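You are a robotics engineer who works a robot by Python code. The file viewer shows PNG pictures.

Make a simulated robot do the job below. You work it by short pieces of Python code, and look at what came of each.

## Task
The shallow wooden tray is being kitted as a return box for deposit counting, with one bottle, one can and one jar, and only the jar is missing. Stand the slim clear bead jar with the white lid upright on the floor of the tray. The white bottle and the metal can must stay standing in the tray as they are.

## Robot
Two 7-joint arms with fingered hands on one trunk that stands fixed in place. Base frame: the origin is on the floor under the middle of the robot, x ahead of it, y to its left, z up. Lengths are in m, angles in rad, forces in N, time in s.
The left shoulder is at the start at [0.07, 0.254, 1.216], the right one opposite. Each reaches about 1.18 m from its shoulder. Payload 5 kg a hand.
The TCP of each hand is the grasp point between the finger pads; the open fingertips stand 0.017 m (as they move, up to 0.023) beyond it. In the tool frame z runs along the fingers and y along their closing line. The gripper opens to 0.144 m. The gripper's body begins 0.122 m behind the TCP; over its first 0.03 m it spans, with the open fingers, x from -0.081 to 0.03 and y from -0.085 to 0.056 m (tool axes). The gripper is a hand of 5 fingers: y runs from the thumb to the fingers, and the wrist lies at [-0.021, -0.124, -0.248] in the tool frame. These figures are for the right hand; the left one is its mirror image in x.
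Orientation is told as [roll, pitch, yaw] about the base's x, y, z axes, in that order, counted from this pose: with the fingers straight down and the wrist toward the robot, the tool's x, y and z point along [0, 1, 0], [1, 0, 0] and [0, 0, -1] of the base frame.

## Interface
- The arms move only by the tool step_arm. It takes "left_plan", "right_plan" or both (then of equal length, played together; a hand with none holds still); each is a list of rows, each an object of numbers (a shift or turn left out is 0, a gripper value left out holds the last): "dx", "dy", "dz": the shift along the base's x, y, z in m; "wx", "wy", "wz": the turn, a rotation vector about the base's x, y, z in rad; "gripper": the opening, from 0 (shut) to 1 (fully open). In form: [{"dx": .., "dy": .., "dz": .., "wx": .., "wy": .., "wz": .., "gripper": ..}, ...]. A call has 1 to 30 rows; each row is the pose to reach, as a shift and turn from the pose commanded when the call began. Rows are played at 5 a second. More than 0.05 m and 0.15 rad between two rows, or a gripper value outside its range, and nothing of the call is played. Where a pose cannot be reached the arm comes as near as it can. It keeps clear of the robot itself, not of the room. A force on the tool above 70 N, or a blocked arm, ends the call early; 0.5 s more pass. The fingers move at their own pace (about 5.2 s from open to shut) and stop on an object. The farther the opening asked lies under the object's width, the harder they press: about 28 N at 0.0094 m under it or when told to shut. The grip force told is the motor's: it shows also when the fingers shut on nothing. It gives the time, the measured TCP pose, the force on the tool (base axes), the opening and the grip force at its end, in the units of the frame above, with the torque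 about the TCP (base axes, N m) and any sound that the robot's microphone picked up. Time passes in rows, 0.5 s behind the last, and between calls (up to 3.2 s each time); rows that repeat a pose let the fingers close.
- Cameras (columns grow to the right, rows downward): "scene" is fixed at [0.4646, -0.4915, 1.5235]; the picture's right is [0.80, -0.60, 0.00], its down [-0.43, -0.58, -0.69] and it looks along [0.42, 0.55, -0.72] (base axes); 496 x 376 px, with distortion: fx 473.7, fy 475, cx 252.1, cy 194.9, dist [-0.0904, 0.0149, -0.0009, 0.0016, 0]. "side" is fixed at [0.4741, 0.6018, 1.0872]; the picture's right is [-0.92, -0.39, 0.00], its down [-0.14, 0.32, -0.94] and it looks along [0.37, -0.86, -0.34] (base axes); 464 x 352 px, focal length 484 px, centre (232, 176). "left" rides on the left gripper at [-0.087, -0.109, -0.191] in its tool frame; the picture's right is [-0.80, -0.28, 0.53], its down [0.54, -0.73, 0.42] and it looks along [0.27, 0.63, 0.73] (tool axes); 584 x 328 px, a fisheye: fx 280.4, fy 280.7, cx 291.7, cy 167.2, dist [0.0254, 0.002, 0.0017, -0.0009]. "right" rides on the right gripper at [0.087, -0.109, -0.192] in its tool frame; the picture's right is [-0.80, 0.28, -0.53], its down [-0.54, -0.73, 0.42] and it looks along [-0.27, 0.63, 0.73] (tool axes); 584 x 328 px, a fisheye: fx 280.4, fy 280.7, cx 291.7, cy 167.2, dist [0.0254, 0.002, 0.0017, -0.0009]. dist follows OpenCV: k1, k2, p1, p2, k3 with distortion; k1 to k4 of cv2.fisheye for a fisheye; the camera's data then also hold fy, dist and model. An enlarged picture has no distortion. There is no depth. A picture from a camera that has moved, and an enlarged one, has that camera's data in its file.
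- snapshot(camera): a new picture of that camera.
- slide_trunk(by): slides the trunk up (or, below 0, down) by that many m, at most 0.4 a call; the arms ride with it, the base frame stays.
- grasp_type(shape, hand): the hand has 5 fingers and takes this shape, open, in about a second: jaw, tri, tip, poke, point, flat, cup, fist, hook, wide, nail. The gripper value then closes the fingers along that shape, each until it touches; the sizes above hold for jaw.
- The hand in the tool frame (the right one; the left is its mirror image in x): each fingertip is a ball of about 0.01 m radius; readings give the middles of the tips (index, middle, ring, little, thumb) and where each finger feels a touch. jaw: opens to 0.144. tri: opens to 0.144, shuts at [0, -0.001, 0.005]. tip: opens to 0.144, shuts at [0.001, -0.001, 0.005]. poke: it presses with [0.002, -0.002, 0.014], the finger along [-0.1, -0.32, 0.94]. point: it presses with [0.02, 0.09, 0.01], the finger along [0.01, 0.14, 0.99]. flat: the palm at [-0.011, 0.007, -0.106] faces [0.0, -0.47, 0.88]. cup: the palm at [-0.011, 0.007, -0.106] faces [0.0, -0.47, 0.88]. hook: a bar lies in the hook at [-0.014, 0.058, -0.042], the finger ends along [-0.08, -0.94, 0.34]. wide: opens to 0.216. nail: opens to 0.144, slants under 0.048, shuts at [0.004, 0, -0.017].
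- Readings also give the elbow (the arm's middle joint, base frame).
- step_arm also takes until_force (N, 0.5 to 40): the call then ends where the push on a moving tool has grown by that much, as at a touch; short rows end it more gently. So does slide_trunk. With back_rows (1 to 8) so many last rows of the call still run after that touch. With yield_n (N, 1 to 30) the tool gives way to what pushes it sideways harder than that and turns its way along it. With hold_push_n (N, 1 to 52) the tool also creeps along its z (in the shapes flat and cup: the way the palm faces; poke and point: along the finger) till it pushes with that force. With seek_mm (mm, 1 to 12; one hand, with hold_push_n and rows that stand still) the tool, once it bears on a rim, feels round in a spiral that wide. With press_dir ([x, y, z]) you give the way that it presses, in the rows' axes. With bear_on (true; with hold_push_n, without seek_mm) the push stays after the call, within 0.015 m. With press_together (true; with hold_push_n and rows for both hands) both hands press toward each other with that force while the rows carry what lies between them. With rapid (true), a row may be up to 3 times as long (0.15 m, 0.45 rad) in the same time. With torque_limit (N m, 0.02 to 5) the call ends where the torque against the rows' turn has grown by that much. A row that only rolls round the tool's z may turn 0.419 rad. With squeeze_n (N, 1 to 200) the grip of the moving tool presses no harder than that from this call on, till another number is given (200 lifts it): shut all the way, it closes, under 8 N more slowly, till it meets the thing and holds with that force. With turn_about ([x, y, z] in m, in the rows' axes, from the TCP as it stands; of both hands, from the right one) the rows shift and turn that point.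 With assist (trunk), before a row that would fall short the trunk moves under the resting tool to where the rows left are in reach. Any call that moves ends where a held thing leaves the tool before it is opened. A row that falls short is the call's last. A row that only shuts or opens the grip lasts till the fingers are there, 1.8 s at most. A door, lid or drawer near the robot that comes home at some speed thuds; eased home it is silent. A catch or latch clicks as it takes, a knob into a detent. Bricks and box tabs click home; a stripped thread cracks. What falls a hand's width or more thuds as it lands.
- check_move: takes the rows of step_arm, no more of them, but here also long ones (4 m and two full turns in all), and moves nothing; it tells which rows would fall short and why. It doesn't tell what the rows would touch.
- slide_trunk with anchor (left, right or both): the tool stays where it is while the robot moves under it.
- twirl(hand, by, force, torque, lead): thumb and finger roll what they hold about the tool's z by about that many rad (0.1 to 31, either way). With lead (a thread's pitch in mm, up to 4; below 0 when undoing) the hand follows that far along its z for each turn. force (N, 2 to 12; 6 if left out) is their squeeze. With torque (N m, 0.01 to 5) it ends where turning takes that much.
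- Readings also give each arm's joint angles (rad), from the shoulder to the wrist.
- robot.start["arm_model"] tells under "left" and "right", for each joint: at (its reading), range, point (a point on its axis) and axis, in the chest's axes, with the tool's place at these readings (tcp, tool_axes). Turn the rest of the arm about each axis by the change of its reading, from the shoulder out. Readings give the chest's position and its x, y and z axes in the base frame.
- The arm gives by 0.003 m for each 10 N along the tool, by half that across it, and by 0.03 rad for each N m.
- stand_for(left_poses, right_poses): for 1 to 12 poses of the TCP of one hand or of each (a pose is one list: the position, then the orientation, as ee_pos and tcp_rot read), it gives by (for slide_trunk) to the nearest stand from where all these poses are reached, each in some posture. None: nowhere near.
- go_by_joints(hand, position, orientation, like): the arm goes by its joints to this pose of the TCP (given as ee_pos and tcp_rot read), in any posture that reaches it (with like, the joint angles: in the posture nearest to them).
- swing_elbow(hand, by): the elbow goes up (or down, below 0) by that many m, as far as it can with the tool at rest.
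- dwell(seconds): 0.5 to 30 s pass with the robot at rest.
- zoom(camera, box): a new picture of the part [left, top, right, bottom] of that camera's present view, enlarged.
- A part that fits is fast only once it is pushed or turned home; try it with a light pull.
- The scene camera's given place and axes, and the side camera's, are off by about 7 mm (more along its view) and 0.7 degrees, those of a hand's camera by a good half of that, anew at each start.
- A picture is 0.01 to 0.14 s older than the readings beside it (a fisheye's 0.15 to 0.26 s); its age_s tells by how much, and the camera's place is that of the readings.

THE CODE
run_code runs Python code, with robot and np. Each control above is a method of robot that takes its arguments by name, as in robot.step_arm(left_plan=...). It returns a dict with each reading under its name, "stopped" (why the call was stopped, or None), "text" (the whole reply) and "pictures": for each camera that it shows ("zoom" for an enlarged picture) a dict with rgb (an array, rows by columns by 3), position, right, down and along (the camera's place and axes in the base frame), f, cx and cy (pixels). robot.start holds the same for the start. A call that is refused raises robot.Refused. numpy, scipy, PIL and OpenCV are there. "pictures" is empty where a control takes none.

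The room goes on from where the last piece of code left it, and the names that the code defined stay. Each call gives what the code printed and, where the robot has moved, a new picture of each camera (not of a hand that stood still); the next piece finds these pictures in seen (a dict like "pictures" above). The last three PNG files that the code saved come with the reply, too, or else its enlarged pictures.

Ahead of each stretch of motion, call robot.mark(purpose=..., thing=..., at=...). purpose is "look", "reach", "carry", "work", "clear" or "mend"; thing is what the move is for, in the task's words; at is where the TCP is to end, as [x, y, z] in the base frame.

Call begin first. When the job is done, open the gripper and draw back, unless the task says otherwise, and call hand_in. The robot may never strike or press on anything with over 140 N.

Request:
begin()

```text
The code runs in /workdir/runs/start0.
t: 0.0
left_ee_pos: [0.6909, 0.1986, 0.9629]
left_tcp_rot: [-0.001, 0.002, 0.001]
left_force: [-1.0, -0.6, 0.2]
left_moment: [0.02, 0.02, 0.03]
left_grip_width: 0.1437
left_finger_force: 0.1
left_shape: jaw
left_fingertips: [[-0.0085, 0.0811, 0.0051], [0.0163, 0.0816, 0.0062], [0.0395, 0.083, -0.0004], [0.0605, 0.0801, -0.0271], [0.0, -0.0832, 0.0028]]
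left_joint angles: [0.613, 0.297, -0.276, 2.147, 0.304, -2.009, 0.431]
left_elbow: [0.3579, 0.3804, 0.8695]
right_ee_pos: [0.6335, -0.4114, 0.9723]
right_tcp_rot: [-0.001, 0.002, 0.001]
right_force: [-1.0, 0.3, 0.3]
right_moment: [0.01, 0.02, 0.01]
right_grip_width: 0.1438
right_finger_force: 0.0
right_shape: jaw
right_fingertips: [[0.0097, 0.0811, 0.0057], [-0.0167, 0.0819, 0.0062], [-0.0388, 0.0834, 0.0003], [-0.0611, 0.0801, -0.0259], [-0.0003, -0.0833, 0.0027]]
right_joint angles: [0.454, 1.133, -0.229, 2.21, 0.965, -1.506, 0.665]
right_elbow: [0.188, -0.6739, 1.045]
trunk travel left (down, up): [-0.314, 0.626]
chest position: [0.0039, -0.0023, 1.2152]
chest axes: [[1.0, -0.0002, -0.0047], [0.0002, 1.0, 0.0014], [0.0047, -0.0014, 1.0]]
at 0 s; pictures: scene, right, left, side
```

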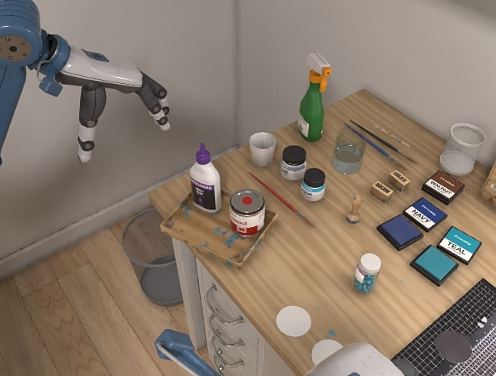

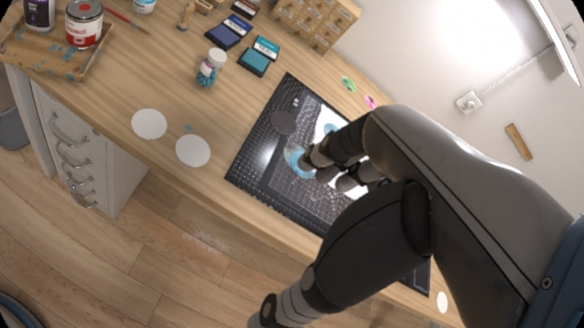

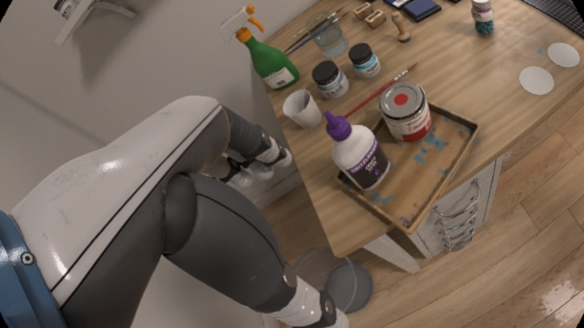

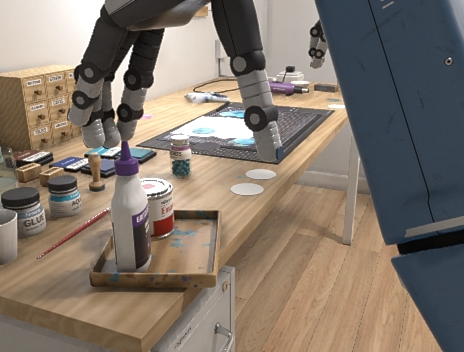

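```python
from PIL import Image
print(robot.start.keys())
for k,v in robot.start['pictures'].items():
    print(k,{a:b for a,b in v.items() if a!='rgb'})
print(robot.start['arm_model'])
Z={}
def zm(name,cam,box):
    r=robot.zoom(camera=cam,box=box); p=r['pictures']['zoom']; Z[name]=p
    Image.fromarray(p['rgb']).save(name+'.png'); print(name,p['rgb'].shape,{a:b for a,b in p.items() if a!='rgb'})
zm('s_tray','scene',[150,135,290,275])
zm('s_jar','scene',[330,235,410,315])
zm('d_tray','side',[80,125,240,300])
```

```text
dict_keys(['stopped', 'text', 't', 'left_ee_pos', 'left_tcp_rot', 'left_force', 'left_moment', 'left_grip_width', 'left_finger_force', 'left_shape', 'left_fingertips', 'left_joint angles', 'left_elbow', 'right_ee_pos', 'right_tcp_rot', 'right_force', 'right_moment', 'right_grip_width', 'right_finger_force', 'right_shape', 'right_fingertips', 'right_joint angles', 'right_elbow', 'trunk travel left (down, up)', 'chest position', 'chest axes', 'pictures', 'arm_model'])
scene {'position': array([ 0.4646, -0.4915,  1.5235]), 'right': array([ 0.7981, -0.6025,  0.    ]), 'down': array([-0.4346, -0.5758, -0.6925]), 'along': array([ 0.4172,  0.5527, -0.7214]), 'f': 473.7, 'cx': 252.1, 'cy': 194.9, 'fy': 475.0, 'dist': array([-0.0904,  0.0149, -0.0009,  0.0016,  0.    ]), 'model': 'radial', 'age_s': 0.03}
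right {'position': array([ 0.5249, -0.3231,  1.1623]), 'right': array([ 0.2844, -0.7976,  0.5318]), 'down': array([-0.726 , -0.5415, -0.4239]), 'along': array([ 0.6261, -0.2656, -0.7331]), 'f': 280.4, 'cx': 291.7, 'cy': 167.2, 'fy': 280.7, 'dist': array([ 0.0254,  0.002 ,  0.0017, -0.0009]), 'model': 'fisheye', 'age_s': 0.181}
left {'position': array([0.5819, 0.1111, 1.1553]), 'right': array([-0.2849, -0.7949, -0.5357]), 'down': array([-0.7251,  0.5443, -0.422 ]), 'along': array([ 0.627 ,  0.2681, -0.7315]), 'f': 280.4, 'cx': 291.7, 'cy': 167.2, 'fy': 280.7, 'dist': array([ 0.0254,  0.002 ,  0.0017, -0.0009]), 'model': 'fisheye', 'age_s': 0.253}
side {'position': array([0.4741, 0.6018, 1.0872]), 'right': array([-0.919 , -0.3942,  0.    ]), 'down': array([-0.1353,  0.3154, -0.9393]), 'along': array([ 0.3702, -0.8632, -0.3432]), 'f': 483.6, 'cx': 232.0, 'cy': 176.0, 'age_s': 0.048}
{'left': {'at': [0.61226, 0.29671, -0.27629, 2.14745, 0.30439, -2.00852, 0.43145], 'range': [[-1.15192, 2.96706], [-0.40143, 2.56563], [-2.56563, 2.56563], [0.03491, 2.51327], [-2.86234, 2.86234], [-2.00713, 2.00713], [-3.00197, 3.00197]], 'point': [[0.0642, 0.1734, 0.0005], [0.0642, 0.2554, 0.0004], [0.1419, 0.2963, -0.1092], [0.3524, 0.3826, -0.3475], [0.4392, 0.3341, -0.2453], [0.5552, 0.2233, 0.0008], [0.5887, 0.2232, -0.0428]], 'axis': [[0.0, -1.0, 0.0014], [0.8156, 0.0008, 0.5785], [-0.5533, -0.2913, 0.7804], [-0.0598, -0.9206, -0.386], [-0.3949, 0.3769, -0.8378], [-0.3318, -0.9089, -0.2525], [-0.6086, 0.0017, 0.7935]], 'slides': [False, False, False, False, False, False, False], 'tcp': [0.6816, 0.2015, -0.2463], 'tool_axes': [[0.0, 1.0, -0.0022], [1.0, 0.0, 0.0085], [0.0085, -0.0022, -1.0]]}, 'right': {'at': [0.45413, 1.13202, -0.22864, 2.20871, 0.96569, -1.5057, 0.66567], 'range': [[-1.15192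, 2.96706], [-0.40143, 2.56563], [-2.56563, 2.56563], [0.03491, 2.51327], [-2.86234, 2.86234], [-2.00713, 2.00713], [-3.00197, 3.00197]], 'point': [[0.0642, -0.17, 0.001], [0.0642, -0.252, 0.0011], [0.0907, -0.3792, -0.0522], [0.1862, -0.6725, -0.1679], [0.3033, -0.6108, -0.1147], [0.4979, -0.4295, 0.01], [0.5313, -0.4296, -0.0336]], 'axis': [[0.0, -1.0, 0.0014], [-0.8966, -0.0006, -0.4429], [0.1881, -0.9058, -0.3796], [-0.1872, -0.4125, 0.8915], [0.6624, 0.6171, 0.4247], [0.4901, -0.7858, 0.3773], [0.6084, -0.0016, -0.7936]], 'slides': [False, False, False, False, False, False, False], 'tcp': [0.6242, -0.4087, -0.2372], 'tool_axes': [[0.0001, 1.0, -0.002], [1.0, -0.0001, 0.0083], [0.0083, -0.002, -1.0]]}}
s_tray (375, 496, 3) {'position': array([ 0.4646, -0.4915,  1.5235]), 'right': array([ 0.7981, -0.6025,  0.    ]), 'down': array([-0.4346, -0.5758, -0.6925]), 'along': array([ 0.4172,  0.5527, -0.7214]), 'f': 1264.0, 'cx': 334.5, 'cy': 160.2, 'age_s': 0.03}
s_jar (375, 496, 3) {'position': array([ 0.4646, -0.4915,  1.5235]), 'right': array([ 0.7981, -0.6025,  0.    ]), 'down': array([-0.4346, -0.5758, -0.6925]), 'along': array([ 0.4172,  0.5527, -0.7214]), 'f': 2177.0, 'cx': -299.6, 'cy': -184.4, 'age_s': 0.03}
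d_tray (352, 464, 3) {'position': array([0.4741, 0.6018, 1.0872]), 'right': array([-0.919 , -0.3942,  0.    ]), 'down': array([-0.1353,  0.3154, -0.9393]), 'along': array([ 0.3702, -0.8632, -0.3432]), 'f': 972.6, 'cx': 376.8, 'cy': 102.6, 'age_s': 0.048}
at 0 s; pictures: s_tray.png, s_jar.png, d_tray.png
```

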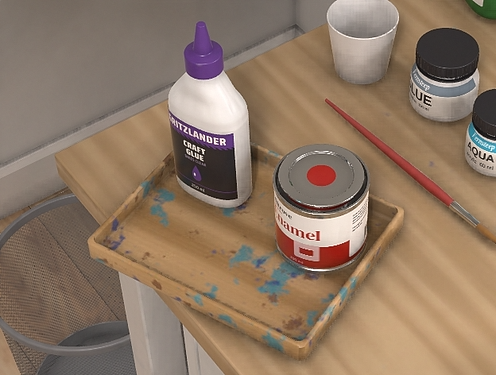

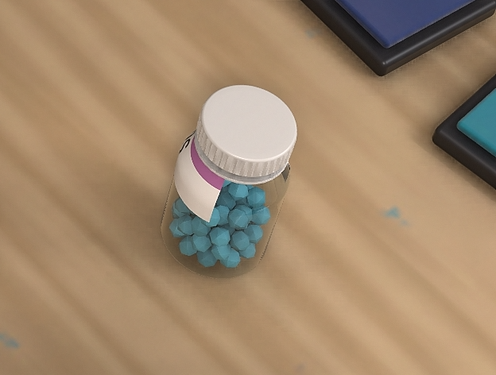

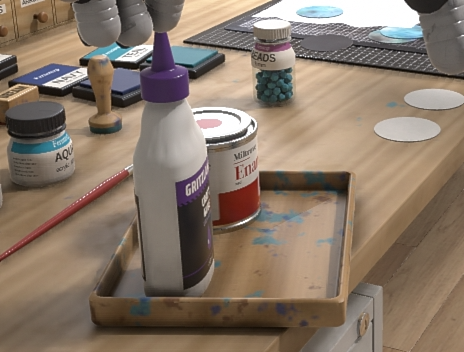

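```python
zm('d_jar','side',[150,122,215,187])
zm('l_tray','left',[320,70,500,250])
zm('r_jar','right',[180,35,245,100])
```

```text
d_jar (352, 464, 3) {'position': array([0.4741, 0.6018, 1.0872]), 'right': array([-0.919 , -0.3942,  0.    ]), 'down': array([-0.1353,  0.3154, -0.9393]), 'along': array([ 0.3702, -0.8632, -0.3432]), 'f': 2618.6, 'cx': 500.1, 'cy': 292.4, 'age_s': 0.048}
l_tray (584, 584, 3) {'position': array([0.5819, 0.1111, 1.1553]), 'right': array([-0.2849, -0.7949, -0.5357]), 'down': array([-0.7251,  0.5443, -0.422 ]), 'along': array([ 0.627 ,  0.2681, -0.7315]), 'f': 693.6, 'cx': -70.5, 'cy': 316.2, 'age_s': 0.253}
r_jar (584, 584, 3) {'position': array([ 0.5249, -0.3231,  1.1623]), 'right': array([ 0.2844, -0.7976,  0.5318]), 'down': array([-0.726 , -0.5415, -0.4239]), 'along': array([ 0.6261, -0.2656, -0.7331]), 'f': 2022.2, 'cx': 922.2, 'cy': 1081.2, 'age_s': 0.181}
at 0 s; pictures: d_jar.png, l_tray.png, r_jar.png
```

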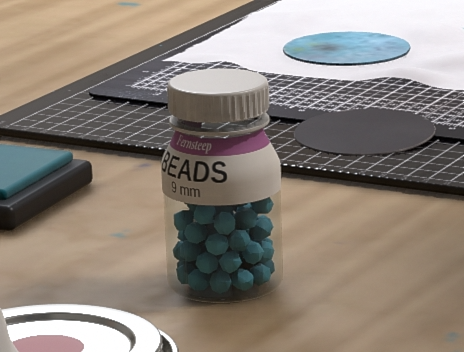

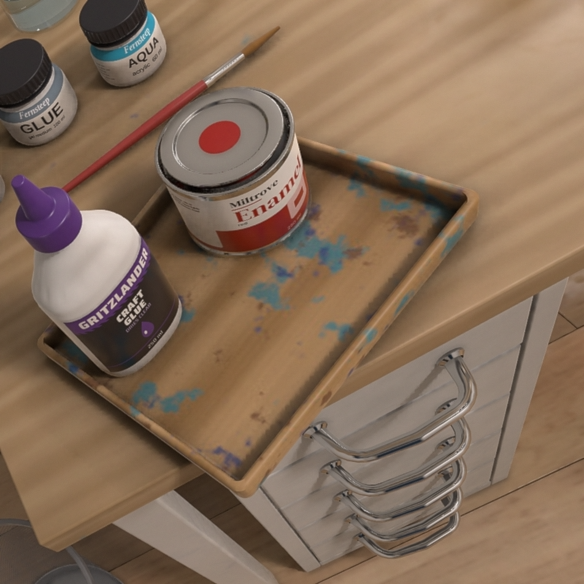

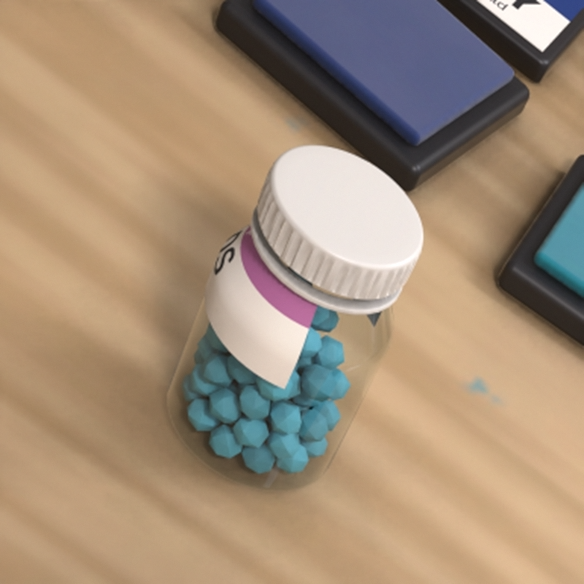

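```python
zm('r_tray','right',[0,0,130,110])
zm('s_all','scene',[140,60,496,376])
zm('l_jar','left',[450,0,520,60])
```

```text
r_tray (584, 584, 3) {'position': array([ 0.5249, -0.3231,  1.1623]), 'right': array([ 0.2844, -0.7976,  0.5318]), 'down': array([-0.726 , -0.5415, -0.4239]), 'along': array([ 0.6261, -0.2656, -0.7331]), 'f': 305.1, 'cx': 654.2, 'cy': 654.2, 'age_s': 0.181}
s_all (375, 496, 3) {'position': array([ 0.4646, -0.4915,  1.5235]), 'right': array([ 0.7981, -0.6025,  0.    ]), 'down': array([-0.4346, -0.5758, -0.6925]), 'along': array([ 0.4172,  0.5527, -0.7214]), 'f': 545.3, 'cx': 186.3, 'cy': 159.2, 'age_s': 0.03}
l_jar (584, 584, 3) {'position': array([0.5819, 0.1111, 1.1553]), 'right': array([-0.2849, -0.7949, -0.5357]), 'down': array([-0.7251,  0.5443, -0.422 ]), 'along': array([ 0.627 ,  0.2681, -0.7315]), 'f': 1065.1, 'cx': -704.2, 'cy': 1001.3, 'age_s': 0.253}
at 0 s; pictures: r_tray.png, s_all.png, l_jar.png
```

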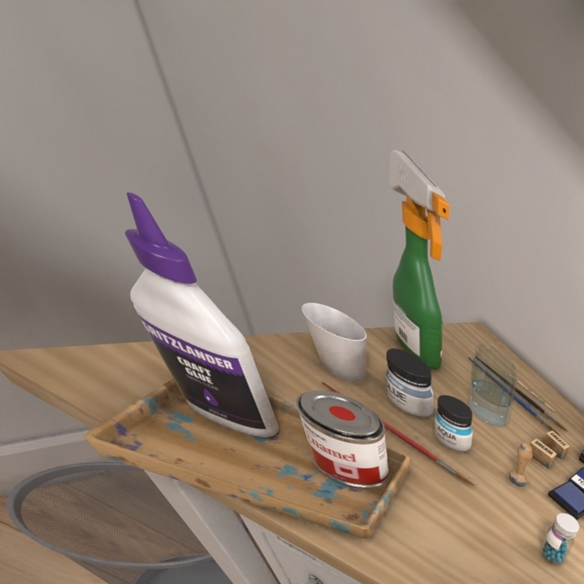

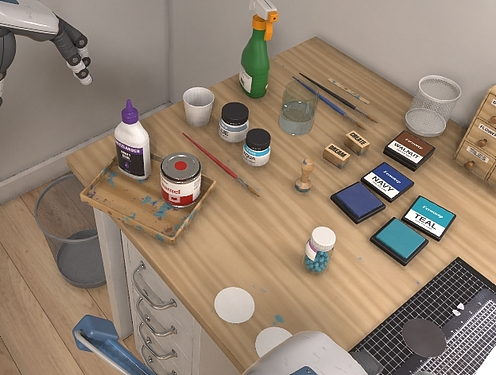

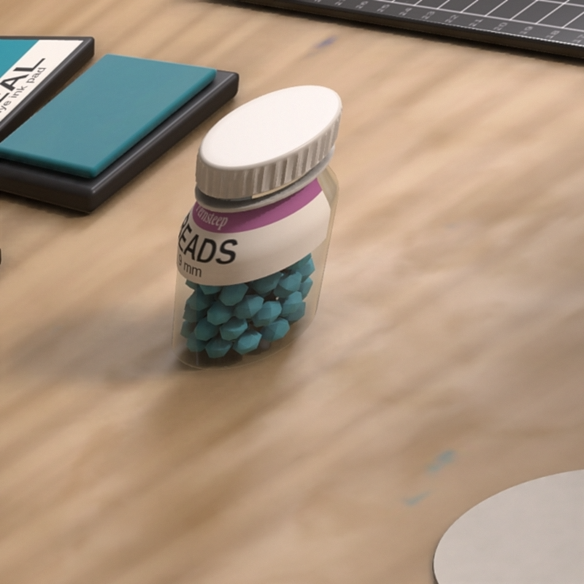

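```python
def ray(p,u,v):
    d=p['along']+p['right']*(u-p['cx'])/p['f']+p['down']*(v-p['cy'])/p.get('fy',p['f'])
    return np.array(p['position']),d/np.linalg.norm(d)
def tri(obs):
    A=np.zeros((3,3));b=np.zeros(3);R=[]
    for n,u,v in obs:
        o,d=ray(Z[n],u,v);M=np.eye(3)-np.outer(d,d);A+=M;b+=M@o;R.append((o,M))
    x=np.linalg.solve(A,b)
    return x.round(4),[round(float(np.linalg.norm(M@(x-o))),4) for o,M in R]
def onz(n,u,v,z):
    o,d=ray(Z[n],u,v);return (o+d*(z-o[2])/d[2]).round(4)
def proj(p,X):
    d=np.array(X)-p['position'];z=d@p['along']
    return p['cx']+p['f']*(d@p['right'])/z,p['cy']+p.get('fy',p['f'])*(d@p['down'])/z
print('lid top',tri([('s_jar',249,123),('d_jar',218,81),('r_jar',346,207),('l_jar',270,127)]))
print('lid top hands',tri([('r_jar',346,207),('l_jar',270,127)]))
print('can top',tri([('s_tray',321,175),('l_tray',219,137),('r_tray',342,413),('d_tray',207,123)]))
print('bottle tip',tri([('s_tray',201,23),('l_tray',21,181),('r_tray',132,195)]))
print('tray NR',tri([('s_tray',302,346),('l_tray',473,196),('r_tray',368,531),('d_tray',352,174)]))
print('tray NL',tri([('s_tray',90,241),('l_tray',245,492),('r_tray',88,436),('d_tray',343,301)]))
print('tray FL',tri([('l_tray',41,341),('d_tray',93,296)]))
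print('tray FR',tri([('s_tray',402,210),('r_tray',408,457)]))
print('stain',tri([('s_jar',393,212),('r_jar',479,386)]))
print('teal pad corner',tri([('s_jar',434,133),('r_jar',498,275)]))
```

```text
lid top (array([ 0.9397, -0.2245,  0.827 ]), [0.0049, 0.0029, 0.0051, 0.003])
lid top hands (array([ 0.9413, -0.2287,  0.8252]), [0.0023, 0.0023])
can top (array([0.8528, 0.033 , 0.8249]), [0.0044, 0.0017, 0.0039, 0.0022])
bottle tip (array([0.8146, 0.1302, 0.9269]), [0.0035, 0.0011, 0.0026])
tray NR (array([ 0.7736, -0.0513,  0.7625]), [0.0063, 0.0014, 0.0063, 0.0023])
tray NL (array([0.6973, 0.1292, 0.7658]), [0.0041, 0.0031, 0.0029, 0.0021])
tray FL (array([0.8434, 0.1864, 0.7655]), [0.0013, 0.0013])
tray FR (array([0.9159, 0.0106, 0.7613]), [0.0043, 0.0043])
stain (array([ 0.9974, -0.2641,  0.7566]), [0.0045, 0.0045])
teal pad corner (array([ 1.0427, -0.2482,  0.7566]), [0.0046, 0.0046])
at 0 s; pictures: none, as the robot has not moved
```

```python
import cv2
def zq(name,cam,box):
    r=robot.zoom(camera=cam,box=box); Z[name]=r['pictures']['zoom']; return Z[name]
def sheet(names,fn):
    ims=[Z[n]['rgb'] for n in names];H=max(i.shape[0] for i in ims)
    Image.fromarray(np.hstack([np.pad(i,((0,H-i.shape[0]),(0,0),(0,0))) for i in ims])).save(fn)
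zq('s_disc','scene',[265,295,355,365]);zq('d_disc','side',[220,150,290,210]);zq('l_disc','left',[510,35,584,105]);zq('r_disc','right',[120,90,220,180])
zq('s_pad','scene',[365,165,490,290]);zq('l_pad','left',[340,0,450,60]);zq('r_pad','right',[170,0,290,85]);zq('d_pad','side',[10,130,165,200])
sheet(['s_disc','d_disc','l_disc','r_disc'],'discs.png')
sheet(['s_pad','r_pad'],'pads1.png');sheet(['d_pad','l_pad'],'pads2.png')
for n in ['s_disc','d_disc','l_disc','r_disc']:
    im=Z[n]['rgb'];hsv=cv2.cvtColor(im,cv2.COLOR_RGB2HSV)
    m=((hsv[...,1]<45)&(hsv[...,2]>120)).astype(np.uint8)
    m=cv2.morphologyEx(m,cv2.MORPH_OPEN,np.ones((3,3)))
    cs,_=cv2.findContours(m,cv2.RETR_EXTERNAL,cv2.CHAIN_APPROX_NONE)
    for c in cs:
        if cv2.contourArea(c)>1500: print(n,cv2.contourArea(c),cv2.fitEllipse(c))
```

```text
s_disc 13256.0 ((429.9125061035156, 331.2187194824219), (100.86604309082031, 216.84420776367188), 71.01277923583984)
s_disc 12850.5 ((322.56329345703125, 294.4519958496094), (99.97557830810547, 183.35440063476562), 57.30038833618164)
s_disc 23221.5 ((159.86703491210938, 138.65884399414062), (161.6946258544922, 182.843505859375), 107.28787994384766)
d_disc 10685.0 ((185.52297973632812, 229.73843383789062), (70.10580444335938, 194.11900329589844), 90.75236511230469)
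d_disc 8287.5 ((265.4982604980469, 141.92489624023438), (58.92658233642578, 179.15447998046875), 91.19540405273438)
l_disc 15969.0 ((159.6140594482422, 378.09869384765625), (101.36479187011719, 200.6102752685547), 81.52487182617188)
l_disc 19401.0 ((371.6349792480469, 241.26651000976562), (102.0199966430664, 242.15464782714844), 79.78350830078125)
l_disc 1909.5 ((211.2781982421875, 46.5350227355957), (23.514755249023438, 116.496337890625), 98.47842407226562)
r_disc 22003.5 ((444.82183837890625, 385.9105529785156), (149.57473754882812, 187.30613708496094), 113.70953369140625)
r_disc 26467.0 ((196.90966796875, 246.44749450683594), (154.96339416503906, 217.4553680419922), 105.28331756591797)
at 0 s; pictures: pads1.png, pads2.png
```

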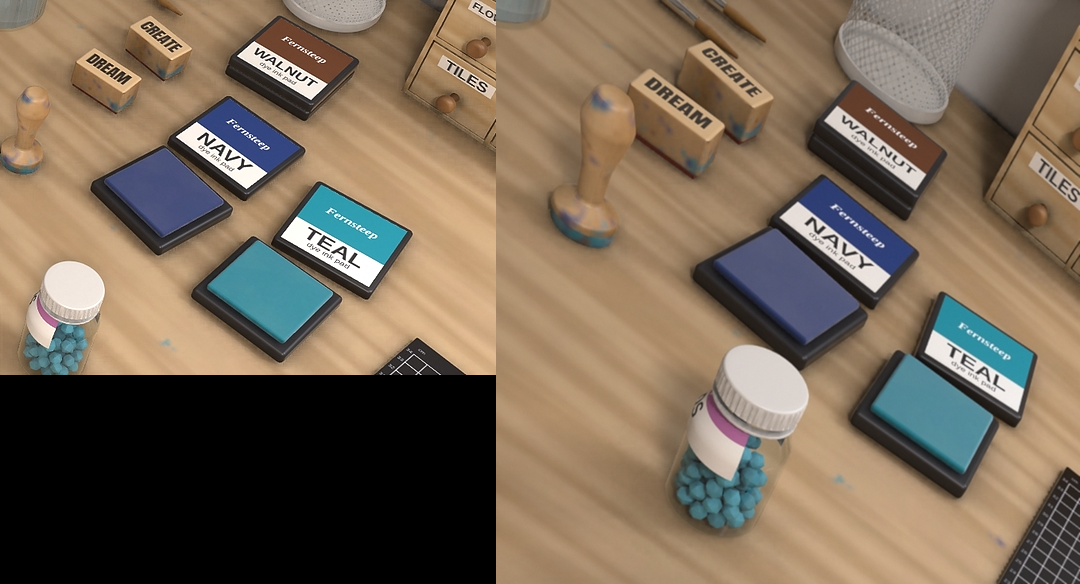

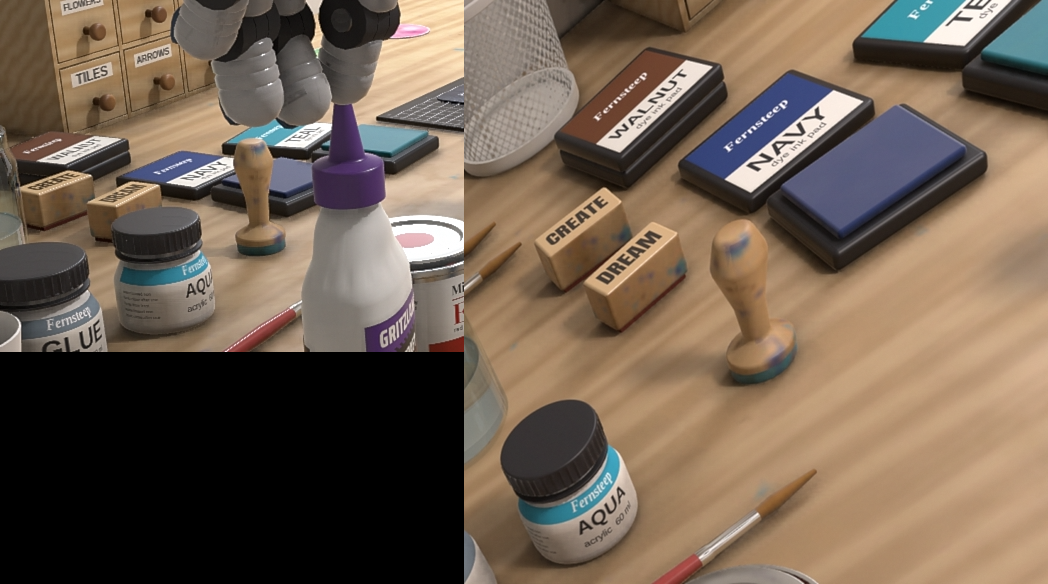

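View /workdir/runs/start0/discs.png

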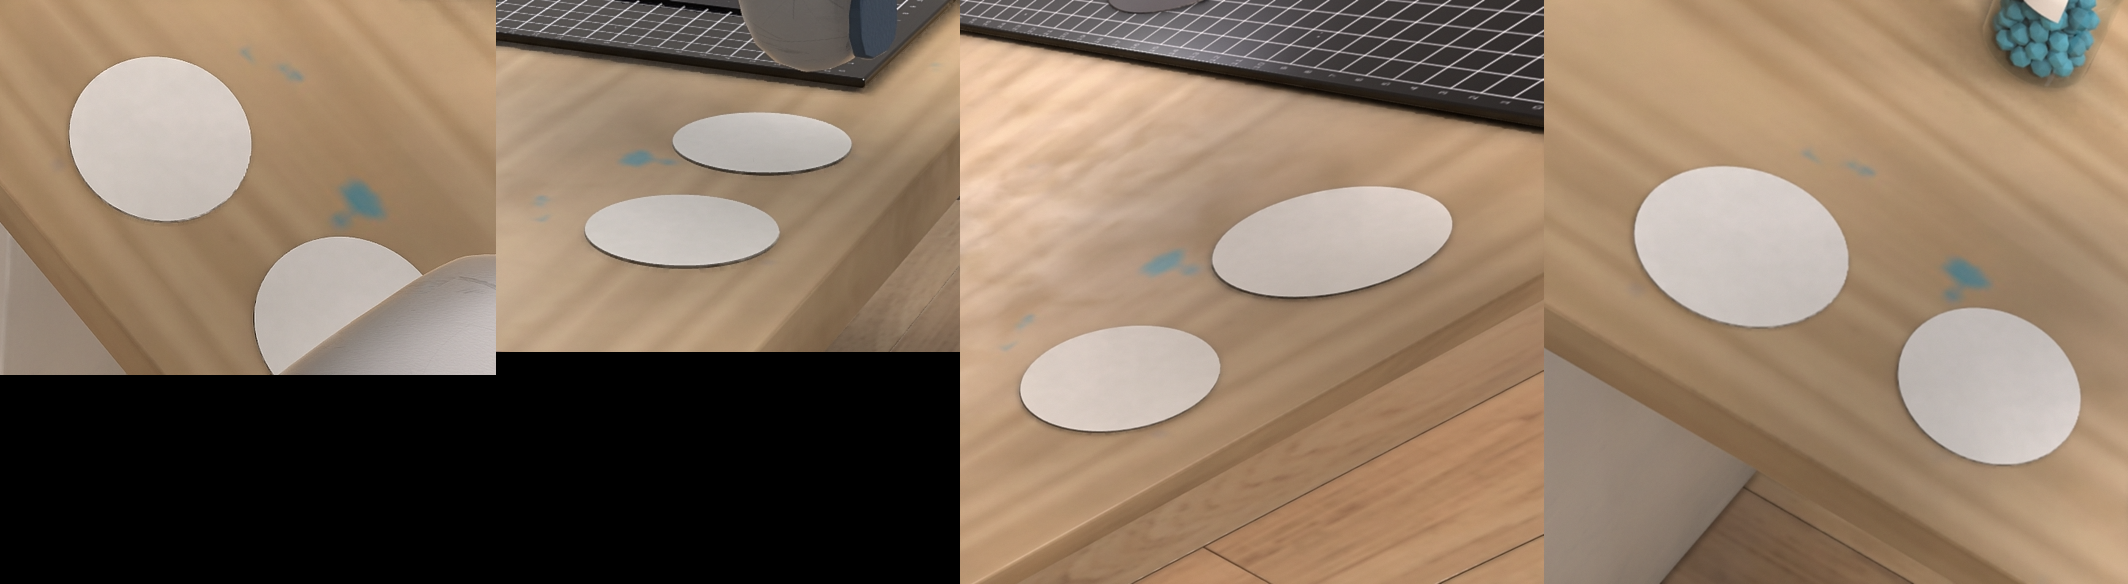

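```python
from scipy.optimize import least_squares
from scipy.spatial.transform import Rotation as Rot
OBS={
'lid':[('s_jar',249,123),('d_jar',218,81),('r_jar',346,207),('l_jar',270,127)],
'can':[('s_tray',321,175),('l_tray',219,137),('r_tray',342,413),('d_pad',409,240)],
'btip':[('s_tray',201,23),('l_tray',21,181),('r_tray',132,195)],
'NR':[('s_tray',302,346),('l_tray',473,196),('r_tray',368,531),('d_tray',351,173)],
'NL':[('s_tray',90,241),('l_tray',245,492),('r_tray',88,436),('d_tray',343,301)],
'FL':[('l_tray',41,341),('d_tray',93,296)],
'FR':[('s_tray',402,210),('r_tray',408,457)],
'disc1':[('s_disc',159.9,138.7),('d_disc',185.5,229.2),('l_disc',159.6,378.1),('r_disc',196.9,246.4)],
'disc2':[('d_disc',265.5,141.5),('l_disc',369,241.3),('r_disc',444.8,385.9)],
'st1':[('s_disc',362,200),('d_disc',141,158),('l_disc',203,263),('r_disc',422,273)],
'st2':[('s_disc',289,72),('d_disc',46,201),('l_disc',65,321),('r_disc',316,168)],
'st3':[('s_jar',393,212),('r_jar',479,386),('d_jar',119,235)],
'knob':[('s_pad',446,103),('r_pad',540,216),('d_pad',107,102)],
'navyc':[('s_pad',245,190),('r_pad',376,296),('l_pad',399,96)],
'navyd':[('s_pad',176,138),('r_pad',284,222),('l_pad',289,192)],
'walc':[('s_pad',306,101),('r_pad',418,190),('l_pad',248,67)],
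}
CAM={'s':0,'d':1,'l':2,'r':3};SIG=[(.007,.012),(.007,.012),(.004,.007),(.004,.007)]
def corr(n,P=None):
    P=CP if P is None else P
    p=dict(Z[n]);q=P[CAM[n[0]]];B=np.array([p['right'],p['down'],p['along']]).T
    p['position']=p['position']+B@q[:3];B=B@Rot.from_rotvec(q[3:]).as_matrix()
    p['right'],p['down'],p['along']=B.T;return p
FLAT=['st1','st2','st3']
def ba():
    global CP,PT
    names=list(OBS);x0=np.r_[np.zeros(24),np.concatenate([tri(OBS[k])[0] for k in names])]
    def res(x):
        P=x[:24].reshape(4,6);X=dict(zip(names,x[24:].reshape(-1,3)));r=[];C={}
        for i in range(4): r+=list(P[i,:3]/SIG[i][0]*1.5)+list(P[i,3:]/SIG[i][1]*1.5)
        for k in names:
            for n,u,v in OBS[k]:
                if n not in C:C[n]=corr(n,P)
                o,d=ray(C[n],u,v);r+=list(np.cross(d,X[k]-o)/0.0008)
        for k in FLAT[1:]: r.append((X[k][2]-X[FLAT[0]][2])/0.0005)
        for k in ['NL','FL','FR']: r.append((X[k][2]-X['NR'][2])/0.001)
        return np.array(r)
    s=least_squares(res,x0,loss='soft_l1');CP=s.x[:24].reshape(4,6);PT=dict(zip(names,s.x[24:].reshape(-1,3)))
    print(CP.round(4))
    for k in names: print(k,PT[k].round(4),[round(1000*float(np.linalg.norm(np.cross(ray(corr(n),u,v)[1],PT[k]-corr(n)['position']))),1) for n,u,v in OBS[k]])
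ba()
def onzc(n,u,v,z):
    o,d=ray(corr(n),u,v);return (o+d*(z-o[2])/d[2]).round(4)
zt=PT['st1'][2]
print('table edge',onzc('l_tray',48,545,zt),onzc('l_tray',580,248,zt),onzc('s_tray',57,155,zt),onzc('s_disc',0,185,zt))
```

```text
[[-0.0006  0.0033 -0.0035 -0.0005  0.0032 -0.0056]
 [ 0.0054  0.0005  0.0007  0.0036  0.0006 -0.0014]
 [-0.0002 -0.0028  0.0028 -0.0039  0.0074  0.005 ]
 [-0.0015 -0.0008 -0.0017  0.006   0.0012 -0.0028]]
lid [ 0.9365 -0.2257  0.8292] [0.3, 0.3, 0.2, 0.4]
can [0.8499 0.0308 0.8267] [0.9, 0.6, 0.3, 1.1]
btip [0.8112 0.127  0.9291] [0.8, 0.3, 0.6]
NR [ 0.7709 -0.0529  0.7664] [0.9, 1.2, 3.7, 0.3]
NL [0.6951 0.1259 0.7671] [0.3, 0.7, 1.5, 0.6]
FL [0.8399 0.1827 0.7667] [0.1, 0.3]
FR [0.9119 0.0065 0.7665] [0.3, 0.4]
disc1 [ 0.7807 -0.2024  0.7493] [0.5, 0.5, 0.6, 0.5]
disc2 [ 0.7856 -0.2918  0.7497] [0.5, 0.4, 0.1]
st1 [ 0.8216 -0.2613  0.7486] [0.2, 0.4, 0.4, 0.5]
st2 [ 0.8352 -0.2102  0.7486] [0.3, 0.7, 0.4, 0.5]
st3 [ 1.0065 -0.2626  0.7486] [0.3, 0.4, 0.6]
knob [ 1.3209 -0.254   0.7722] [0.3, 0.4, 0.1]
navyc [ 1.1443 -0.2135  0.7597] [0.4, 1.8, 1.9]
navyd [ 1.1442 -0.151   0.7581] [0.5, 0.3, 0.2]
walc [ 1.2409 -0.19    0.7715] [0.9, 1.0, 0.3]
table edge [0.7255 0.2405 0.7486] [ 0.7278 -0.0709  0.7486] [0.7258 0.2421 0.7486] [ 0.7263 -0.1829  0.7486]
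at 0 s; pictures: none, as the robot has not moved
```

```python
TC=np.mean([PT[k] for k in ['NR','NL','FL','FR']],0)
U=(PT['NL']-PT['NR']+PT['FL']-PT['FR']);U[2]=0;U/=np.linalg.norm(U);V=np.array([U[1],-U[0],0])
print(TC,U,V,np.degrees(np.arctan2(V[1],V[0])))
for k in ['can','btip','NR','NL','FL','FR']: print(k,round((PT[k]-TC)@U,4),round((PT[k]-TC)@V,4))
def circ(c,r,z): 
    a=np.linspace(0,2*np.pi,60);return np.c_[c[0]+r*np.cos(a),c[1]+r*np.sin(a),np.full(60,z)]
def draw(n,curves):
    im=Z[n]['rgb'].copy();p=corr(n)
    for c in curves:
        pts=np.array([proj(p,x) for x in c]);cv2.polylines(im,[(pts*16).astype(np.int32)],False,(0,255,0),1,cv2.LINE_AA,4)
    return im
def save(ims,fn):
    H=max(i.shape[0] for i in ims);Image.fromarray(np.hstack([np.pad(i,((0,H-i.shape[0]),(0,0),(0,0))) for i in ims])).save(fn)
J=PT['lid'].copy()
def jarc(J,z0): return [circ(J,.0185,z0+.080),circ(J,.0185,z0+.069),circ(J,.022,z0+.002),circ(J,.022,z0+.05)]
save([draw(n,jarc(J,zt)) for n in ['s_jar','d_jar','r_jar']],'jar.png')
def tp(u,v,z): q=TC+u*U+v*V;q[2]=z;return q
G=tp(-0.008,-0.038,0.753)
bu,bv=(PT['btip']-TC)@U,(PT['btip']-TC)@V
cur=[circ(PT['can'],.036,.826),circ(PT['can'],.036,.753),circ(G,.022,.753)]
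for z in (.755,.86): cur.append([tp(bu+a*.033,bv+b*.021,z) for a,b in [(1,1),(1,-1),(-1,-1),(-1,1),(1,1)]])
cur.append([tp(a*.095,b*.074,.753) for a,b in [(1,1),(1,-1),(-1,-1),(-1,1),(1,1)]])
save([draw(n,cur) for n in ['s_tray','d_tray','l_tray']],'tray.png')
print(G)
R0=np.array([[0,1,0],[1,0,0],[0,0,-1]]).T
def Rt(yaw,lean): # lean about the closing line, fingers toward tool +x
    return Rot.from_euler('z',yaw,degrees=True).as_matrix()@R0@Rot.from_euler('y',lean,degrees=True).as_matrix()
def rpy(R): return Rot.from_matrix(R@R0.T).as_euler('xyz')
def fromrpy(e): return Rot.from_euler('xyz',e).as_matrix()@R0
for yaw,lean in [(-68,0),(-68,25),(-68,40),(-55,30)]:
    R=Rt(yaw,lean);w=Rot.from_matrix(R@R0.T).as_rotvec();p0=np.array(robot.start['left_ee_pos'])
    rows=[dict(zip(['dx','dy','dz','wx','wy','wz'],map(float,np.r_[np.array(p)-p0,w]))) for p in ([J[0],J[1],.9],[J[0],J[1],.795],[J[0],J[1],.86],[G[0],G[1],.86],[G[0],G[1],.8])]
    print(yaw,lean,R[:,2].round(2),robot.check_move(left_plan=rows)['text'])
```

```text
[0.80441714 0.065528   0.76667642] [-0.38419227  0.92325311  0.        ] [0.92325311 0.38419227 0.        ] 22.593604696353356
can -0.0495 0.0286
btip 0.0542 0.0299
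NR -0.0965 -0.0765
NL 0.0977 -0.0778
FL 0.0946 0.0778
FR -0.0958 0.0765
[0.77240706 0.04354267 0.753     ]
-68 0 [ 0.  0. -1.] left hand would fall short: row 1, 2, 3 (row 1: the arm is stretched; short by 0.009 m and 0.017 rad; another posture of the arm reaches the last pose; with assist the robot looks for a place from which the rows are in reach)
left fingertips at the last pose, as now bent (base frame): [[0.793, -0.034, 0.796], [0.817, -0.025, 0.795], [0.838, -0.018, 0.801], [0.858, -0.007, 0.828], [0.74, 0.122, 0.798]]
-68 25 [ 0.39  0.16 -0.91] every row is in reach
left fingertips at the last pose, as now bent (base frame): [[0.796, -0.033, 0.793], [0.818, -0.025, 0.803], [0.835, -0.019, 0.818], [0.842, -0.013, 0.851], [0.741, 0.122, 0.798]]
-68 40 [ 0.6   0.24 -0.77] every row is in reach
left fingertips at the last pose, as now bent (base frame): [[0.798, -0.032, 0.792], [0.817, -0.025, 0.807], [0.83, -0.021, 0.826], [0.828, -0.018, 0.861], [0.742, 0.122, 0.799]]
-55 30 [ 0.41  0.29 -0.87] every row is in reach
left fingertips at the last pose, as now bent (base frame): [[0.813, -0.025, 0.792], [0.832, -0.013, 0.804], [0.846, -0.004, 0.821], [0.849, 0.002, 0.855], [0.725, 0.114, 0.799]]
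at 0 s; pictures: scene, side, jar.png, tray.png
```

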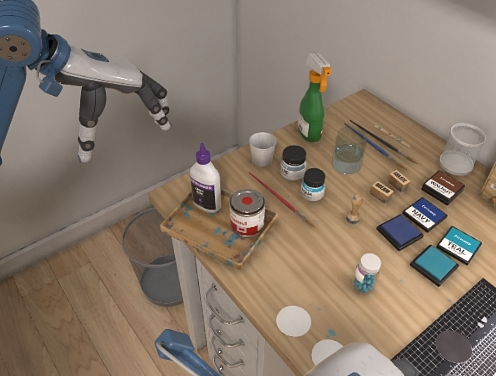

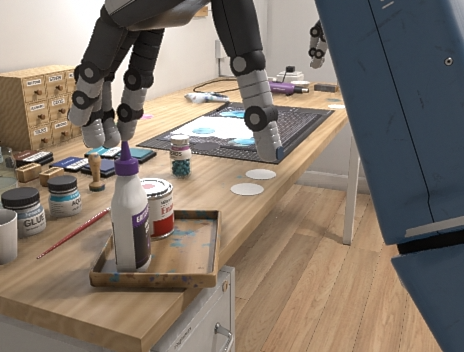

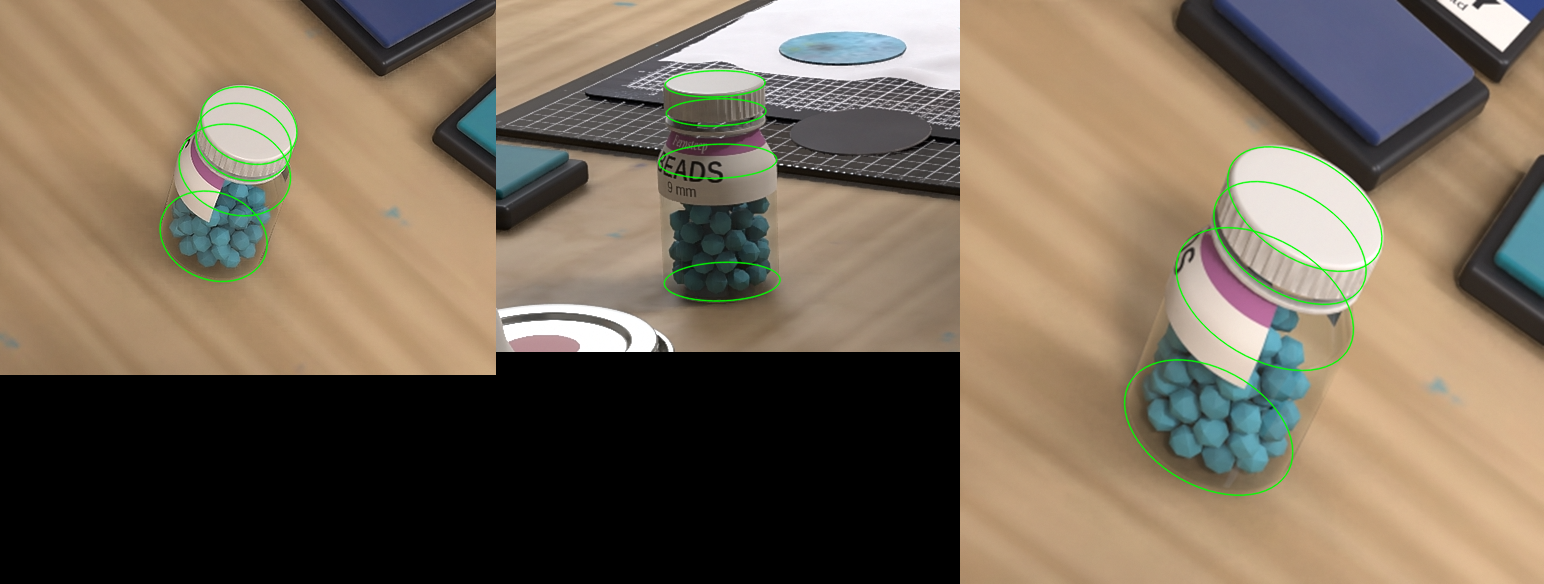

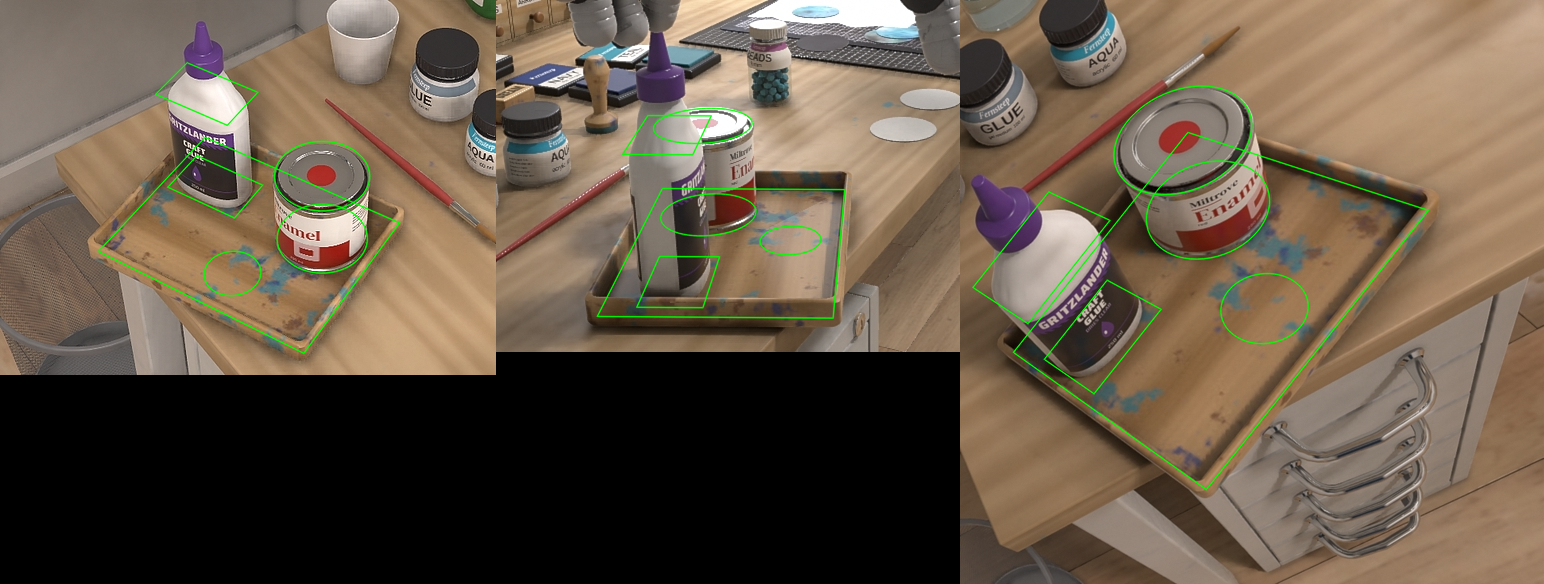

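```python
robot.mark(purpose='reach',thing='slim clear bead jar with the white lid',at=[float(J[0]),float(J[1]),0.792])
r=robot.grasp_type(shape='tri',hand='left');print(r['text'])
zq('s_hand','scene',[40,30,200,180]);zq('d_hand','side',[50,0,310,180])
sheet(['s_hand','d_hand'],'hand.png')
```

```text
t: 0.9
left_ee_pos: [0.6904, 0.1985, 0.963]
left_tcp_rot: [0.0, 0.002, 0.001]
left_force: [0.8, -1.1, -0.5]
left_moment: [0.01, -0.01, 0.03]
left_grip_width: 0.1422
left_finger_force: 0.1
left_shape: tri
left_fingertips: [[-0.011, 0.0809, 0.005], [0.0121, 0.082, 0.0065], [0.0361, -0.0103, -0.0721], [0.052, -0.0117, -0.0815], [0.0, -0.0832, 0.0028]]
left_joint angles: [0.613, 0.297, -0.278, 2.149, 0.304, -2.011, 0.433]
left_elbow: [0.3579, 0.3804, 0.8695]
right_ee_pos: [0.6335, -0.4115, 0.9724]
right_tcp_rot: [0.001, 0.002, 0.001]
right_force: [0.4, 0.5, -0.4]
right_moment: [0.0, 0.01, 0.02]
right_grip_width: 0.1438
right_finger_force: 0.1
right_shape: jaw
right_fingertips: [[0.0097, 0.0811, 0.0057], [-0.0167, 0.0819, 0.0062], [-0.0388, 0.0834, 0.0003], [-0.0611, 0.0801, -0.0259], [-0.0003, -0.0833, 0.0027]]
right_joint angles: [0.456, 1.133, -0.229, 2.208, 0.967, -1.506, 0.665]
right_elbow: [0.188, -0.6739, 1.045]
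trunk travel left (down, up): [-0.314, 0.626]
chest position: [0.0037, -0.0023, 1.2152]
chest axes: [[1.0, 0.0, -0.0046], [0.0, 1.0, 0.0014], [0.0046, -0.0014, 1.0]]
at 1 s; pictures: scene, side, hand.png
```

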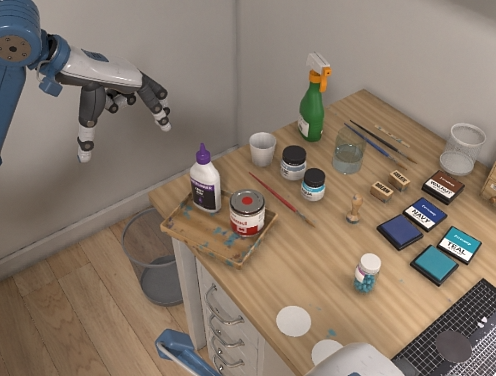

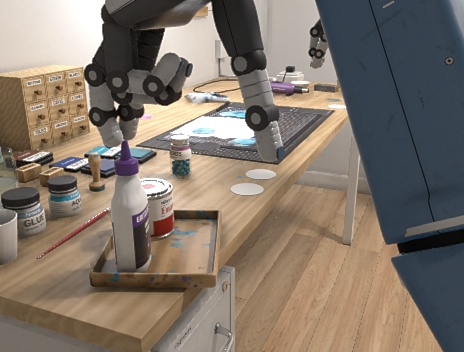

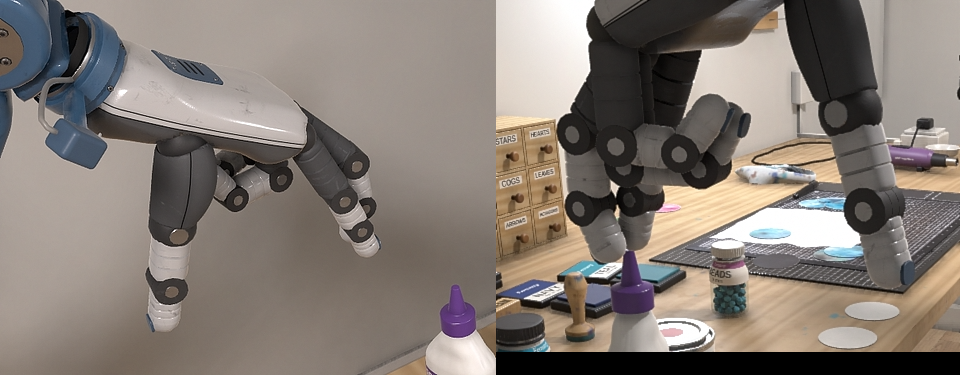

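```python
last=r
def tric(obs):
    A=np.zeros((3,3));b=np.zeros(3);L=[]
    for n,u,v in obs:
        o,d=ray(corr(n),u,v);M=np.eye(3)-np.outer(d,d);A+=M;b+=M@o;L.append((o,M))
    x=np.linalg.solve(A,b);return x,[round(float(np.linalg.norm(M@(x-o))),4) for o,M in L]
pc=np.array(r['left_ee_pos']);Rc=fromrpy(r['left_tcp_rot'])
for nm,o in {'ringDIP':[('s_hand',236,196),('d_hand',209,165)],'thumbtip':[('s_hand',165,317),('d_hand',390,266)],'midtip':[('s_hand',358,228),('d_hand',113,243)],'idxtip':[('s_hand',367,245),('d_hand',137,234)]}.items():
    x,e=tric(o);print(nm,(Rc.T@(x-pc)).round(4),e)
def spheres(w):
    h=w/2+.01;S=[]
    for x in(-.011,.012):
        for t in np.linspace(0,1,5): S.append((x,h+(0.075+.1*w-h)*t,.01-.065*t,.013))
    for t in np.linspace(0,1,6): S.append((0,-h+(-.06+h)*t,.01-.1*t,.015))
    for x,z in((.039,-.05),(.06,-.062)):
        for y in(0,.02,.045): S.append((x,y,z,.014))
    for x in(-.015,.025,.065):
        for y in(-.06,0,.04): S.append((x,y,-.125,.02))
    S+= [(-.087,-.109,-.191,.03),(.021,-.124,-.248,.06)]
    return np.array(S)
def dcyl(X,c,r,z1):
    a=np.hypot(X[:,0]-c[0],X[:,1]-c[1])-r;b=X[:,2]-z1
    return np.where((a>0)&(b>0),np.hypot(a,b),np.maximum(a,b))
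def clear(p,R,w):
    S=spheres(w);X=p+S[:,:3]@R.T;q=X-TC
    box=np.linalg.norm(np.maximum(np.c_[abs(q@U-bu)-.033,abs(q@V-bv)-.021,X[:,2]-.875],0),axis=1)
    return np.array([(dcyl(X,PT['can'],.036,.827)-S[:,3]).min(),(np.minimum(box,dcyl(X,PT['btip'],.015,.93))-S[:,3]).min(),(dcyl(X,J,.022,.829)-S[:,3]).min()]).round(3)
RG=Rt(-68,20)
def ease(n): t=np.arange(1,n+1)/n;return t*t*(3-2*t)
def bez(P,s):
    P=[np.array(x,float) for x in P]
    while len(P)>1:P=[a+(b-a)*s for a,b in zip(P,P[1:])]
    return P[0]
def mkrows(poses,p0,Rr):
    rows=[]
    for p,R,g in poses:
        d=dict(zip(['dx','dy','dz','wx','wy','wz'],map(float,np.r_[p-p0,Rot.from_matrix(R@Rr.T).as_rotvec()])))
        if g is not None:d['gripper']=float(g)
        rows.append(d)
    return rows
PG=np.array([J[0],J[1],zt+.040])-.011*RG[:,2]
PRE=PG+np.array([0,0,.085])-.015*V
w=Rot.from_matrix(RG@Rc.T).as_rotvec()
poses=[(bez([pc,[.72,.02,1.0],[.905,-.235,.98],PRE],s),Rot.from_rotvec(w*s).as_matrix()@Rc,1-.48*min(1,s*1.3)) for s in ease(20)]
rows=mkrows(poses,pc,Rc)
print(np.max(np.linalg.norm(np.diff([pc]+[p[0] for p in poses],axis=0),axis=1)),np.min([clear(p,R,g*.144) for p,R,g in poses],0))
print(robot.check_move(left_plan=rows+mkrows([(PG,RG,None)],pc,Rc))['text'])
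print('grasp',PG,clear(PG,RG,.075))
for u in(-.01,0,.01):
    for yaw in (-68,-78):
        Rr=Rt(yaw,20);g=tp(u,-.041,.793)-.011*Rr[:,2];print(u,yaw,tp(u,-.041,.793).round(3),clear(g,Rr,.044),clear(g,Rr,.07))
```

```text
ringDIP [ 0.0312 -0.0011 -0.0472] [0.0008, 0.0008]
thumbtip [-0.0037 -0.0853  0.0046] [0.0011, 0.0011]
midtip [0.0067 0.081  0.0063] [0.0008, 0.0008]
idxtip [-0.0145  0.0777  0.0068] [0.0008, 0.0008]
0.04683503255860489 [0.132 0.025 0.038]
every row is in reach
left fingertips at the last pose, as now bent (base frame): [[0.954, -0.305, 0.791], [0.975, -0.297, 0.799], [0.937, -0.212, 0.88], [0.947, -0.207, 0.894], [0.902, -0.148, 0.797]]
grasp [ 0.93304402 -0.22706244  0.7989608 ] [0.168 0.212 0.011]
-0.01 -68 [0.77  0.041 0.793] [0.01  0.023 0.206] [0.01  0.023 0.203]
-0.01 -78 [0.77  0.041 0.793] [0.016 0.014 0.213] [0.018 0.014 0.211]
0 -68 [0.767 0.05  0.793] [0.013 0.015 0.215] [0.01  0.015 0.213]
0 -78 [0.767 0.05  0.793] [0.018 0.013 0.222] [0.018 0.013 0.22 ]
0.01 -68 [0.763 0.059 0.793] [0.016 0.009 0.225] [0.012 0.009 0.223]
0.01 -78 [0.763 0.059 0.793] [0.021 0.012 0.232] [0.019 0.012 0.23 ]
at 1 s; pictures: scene, side
```

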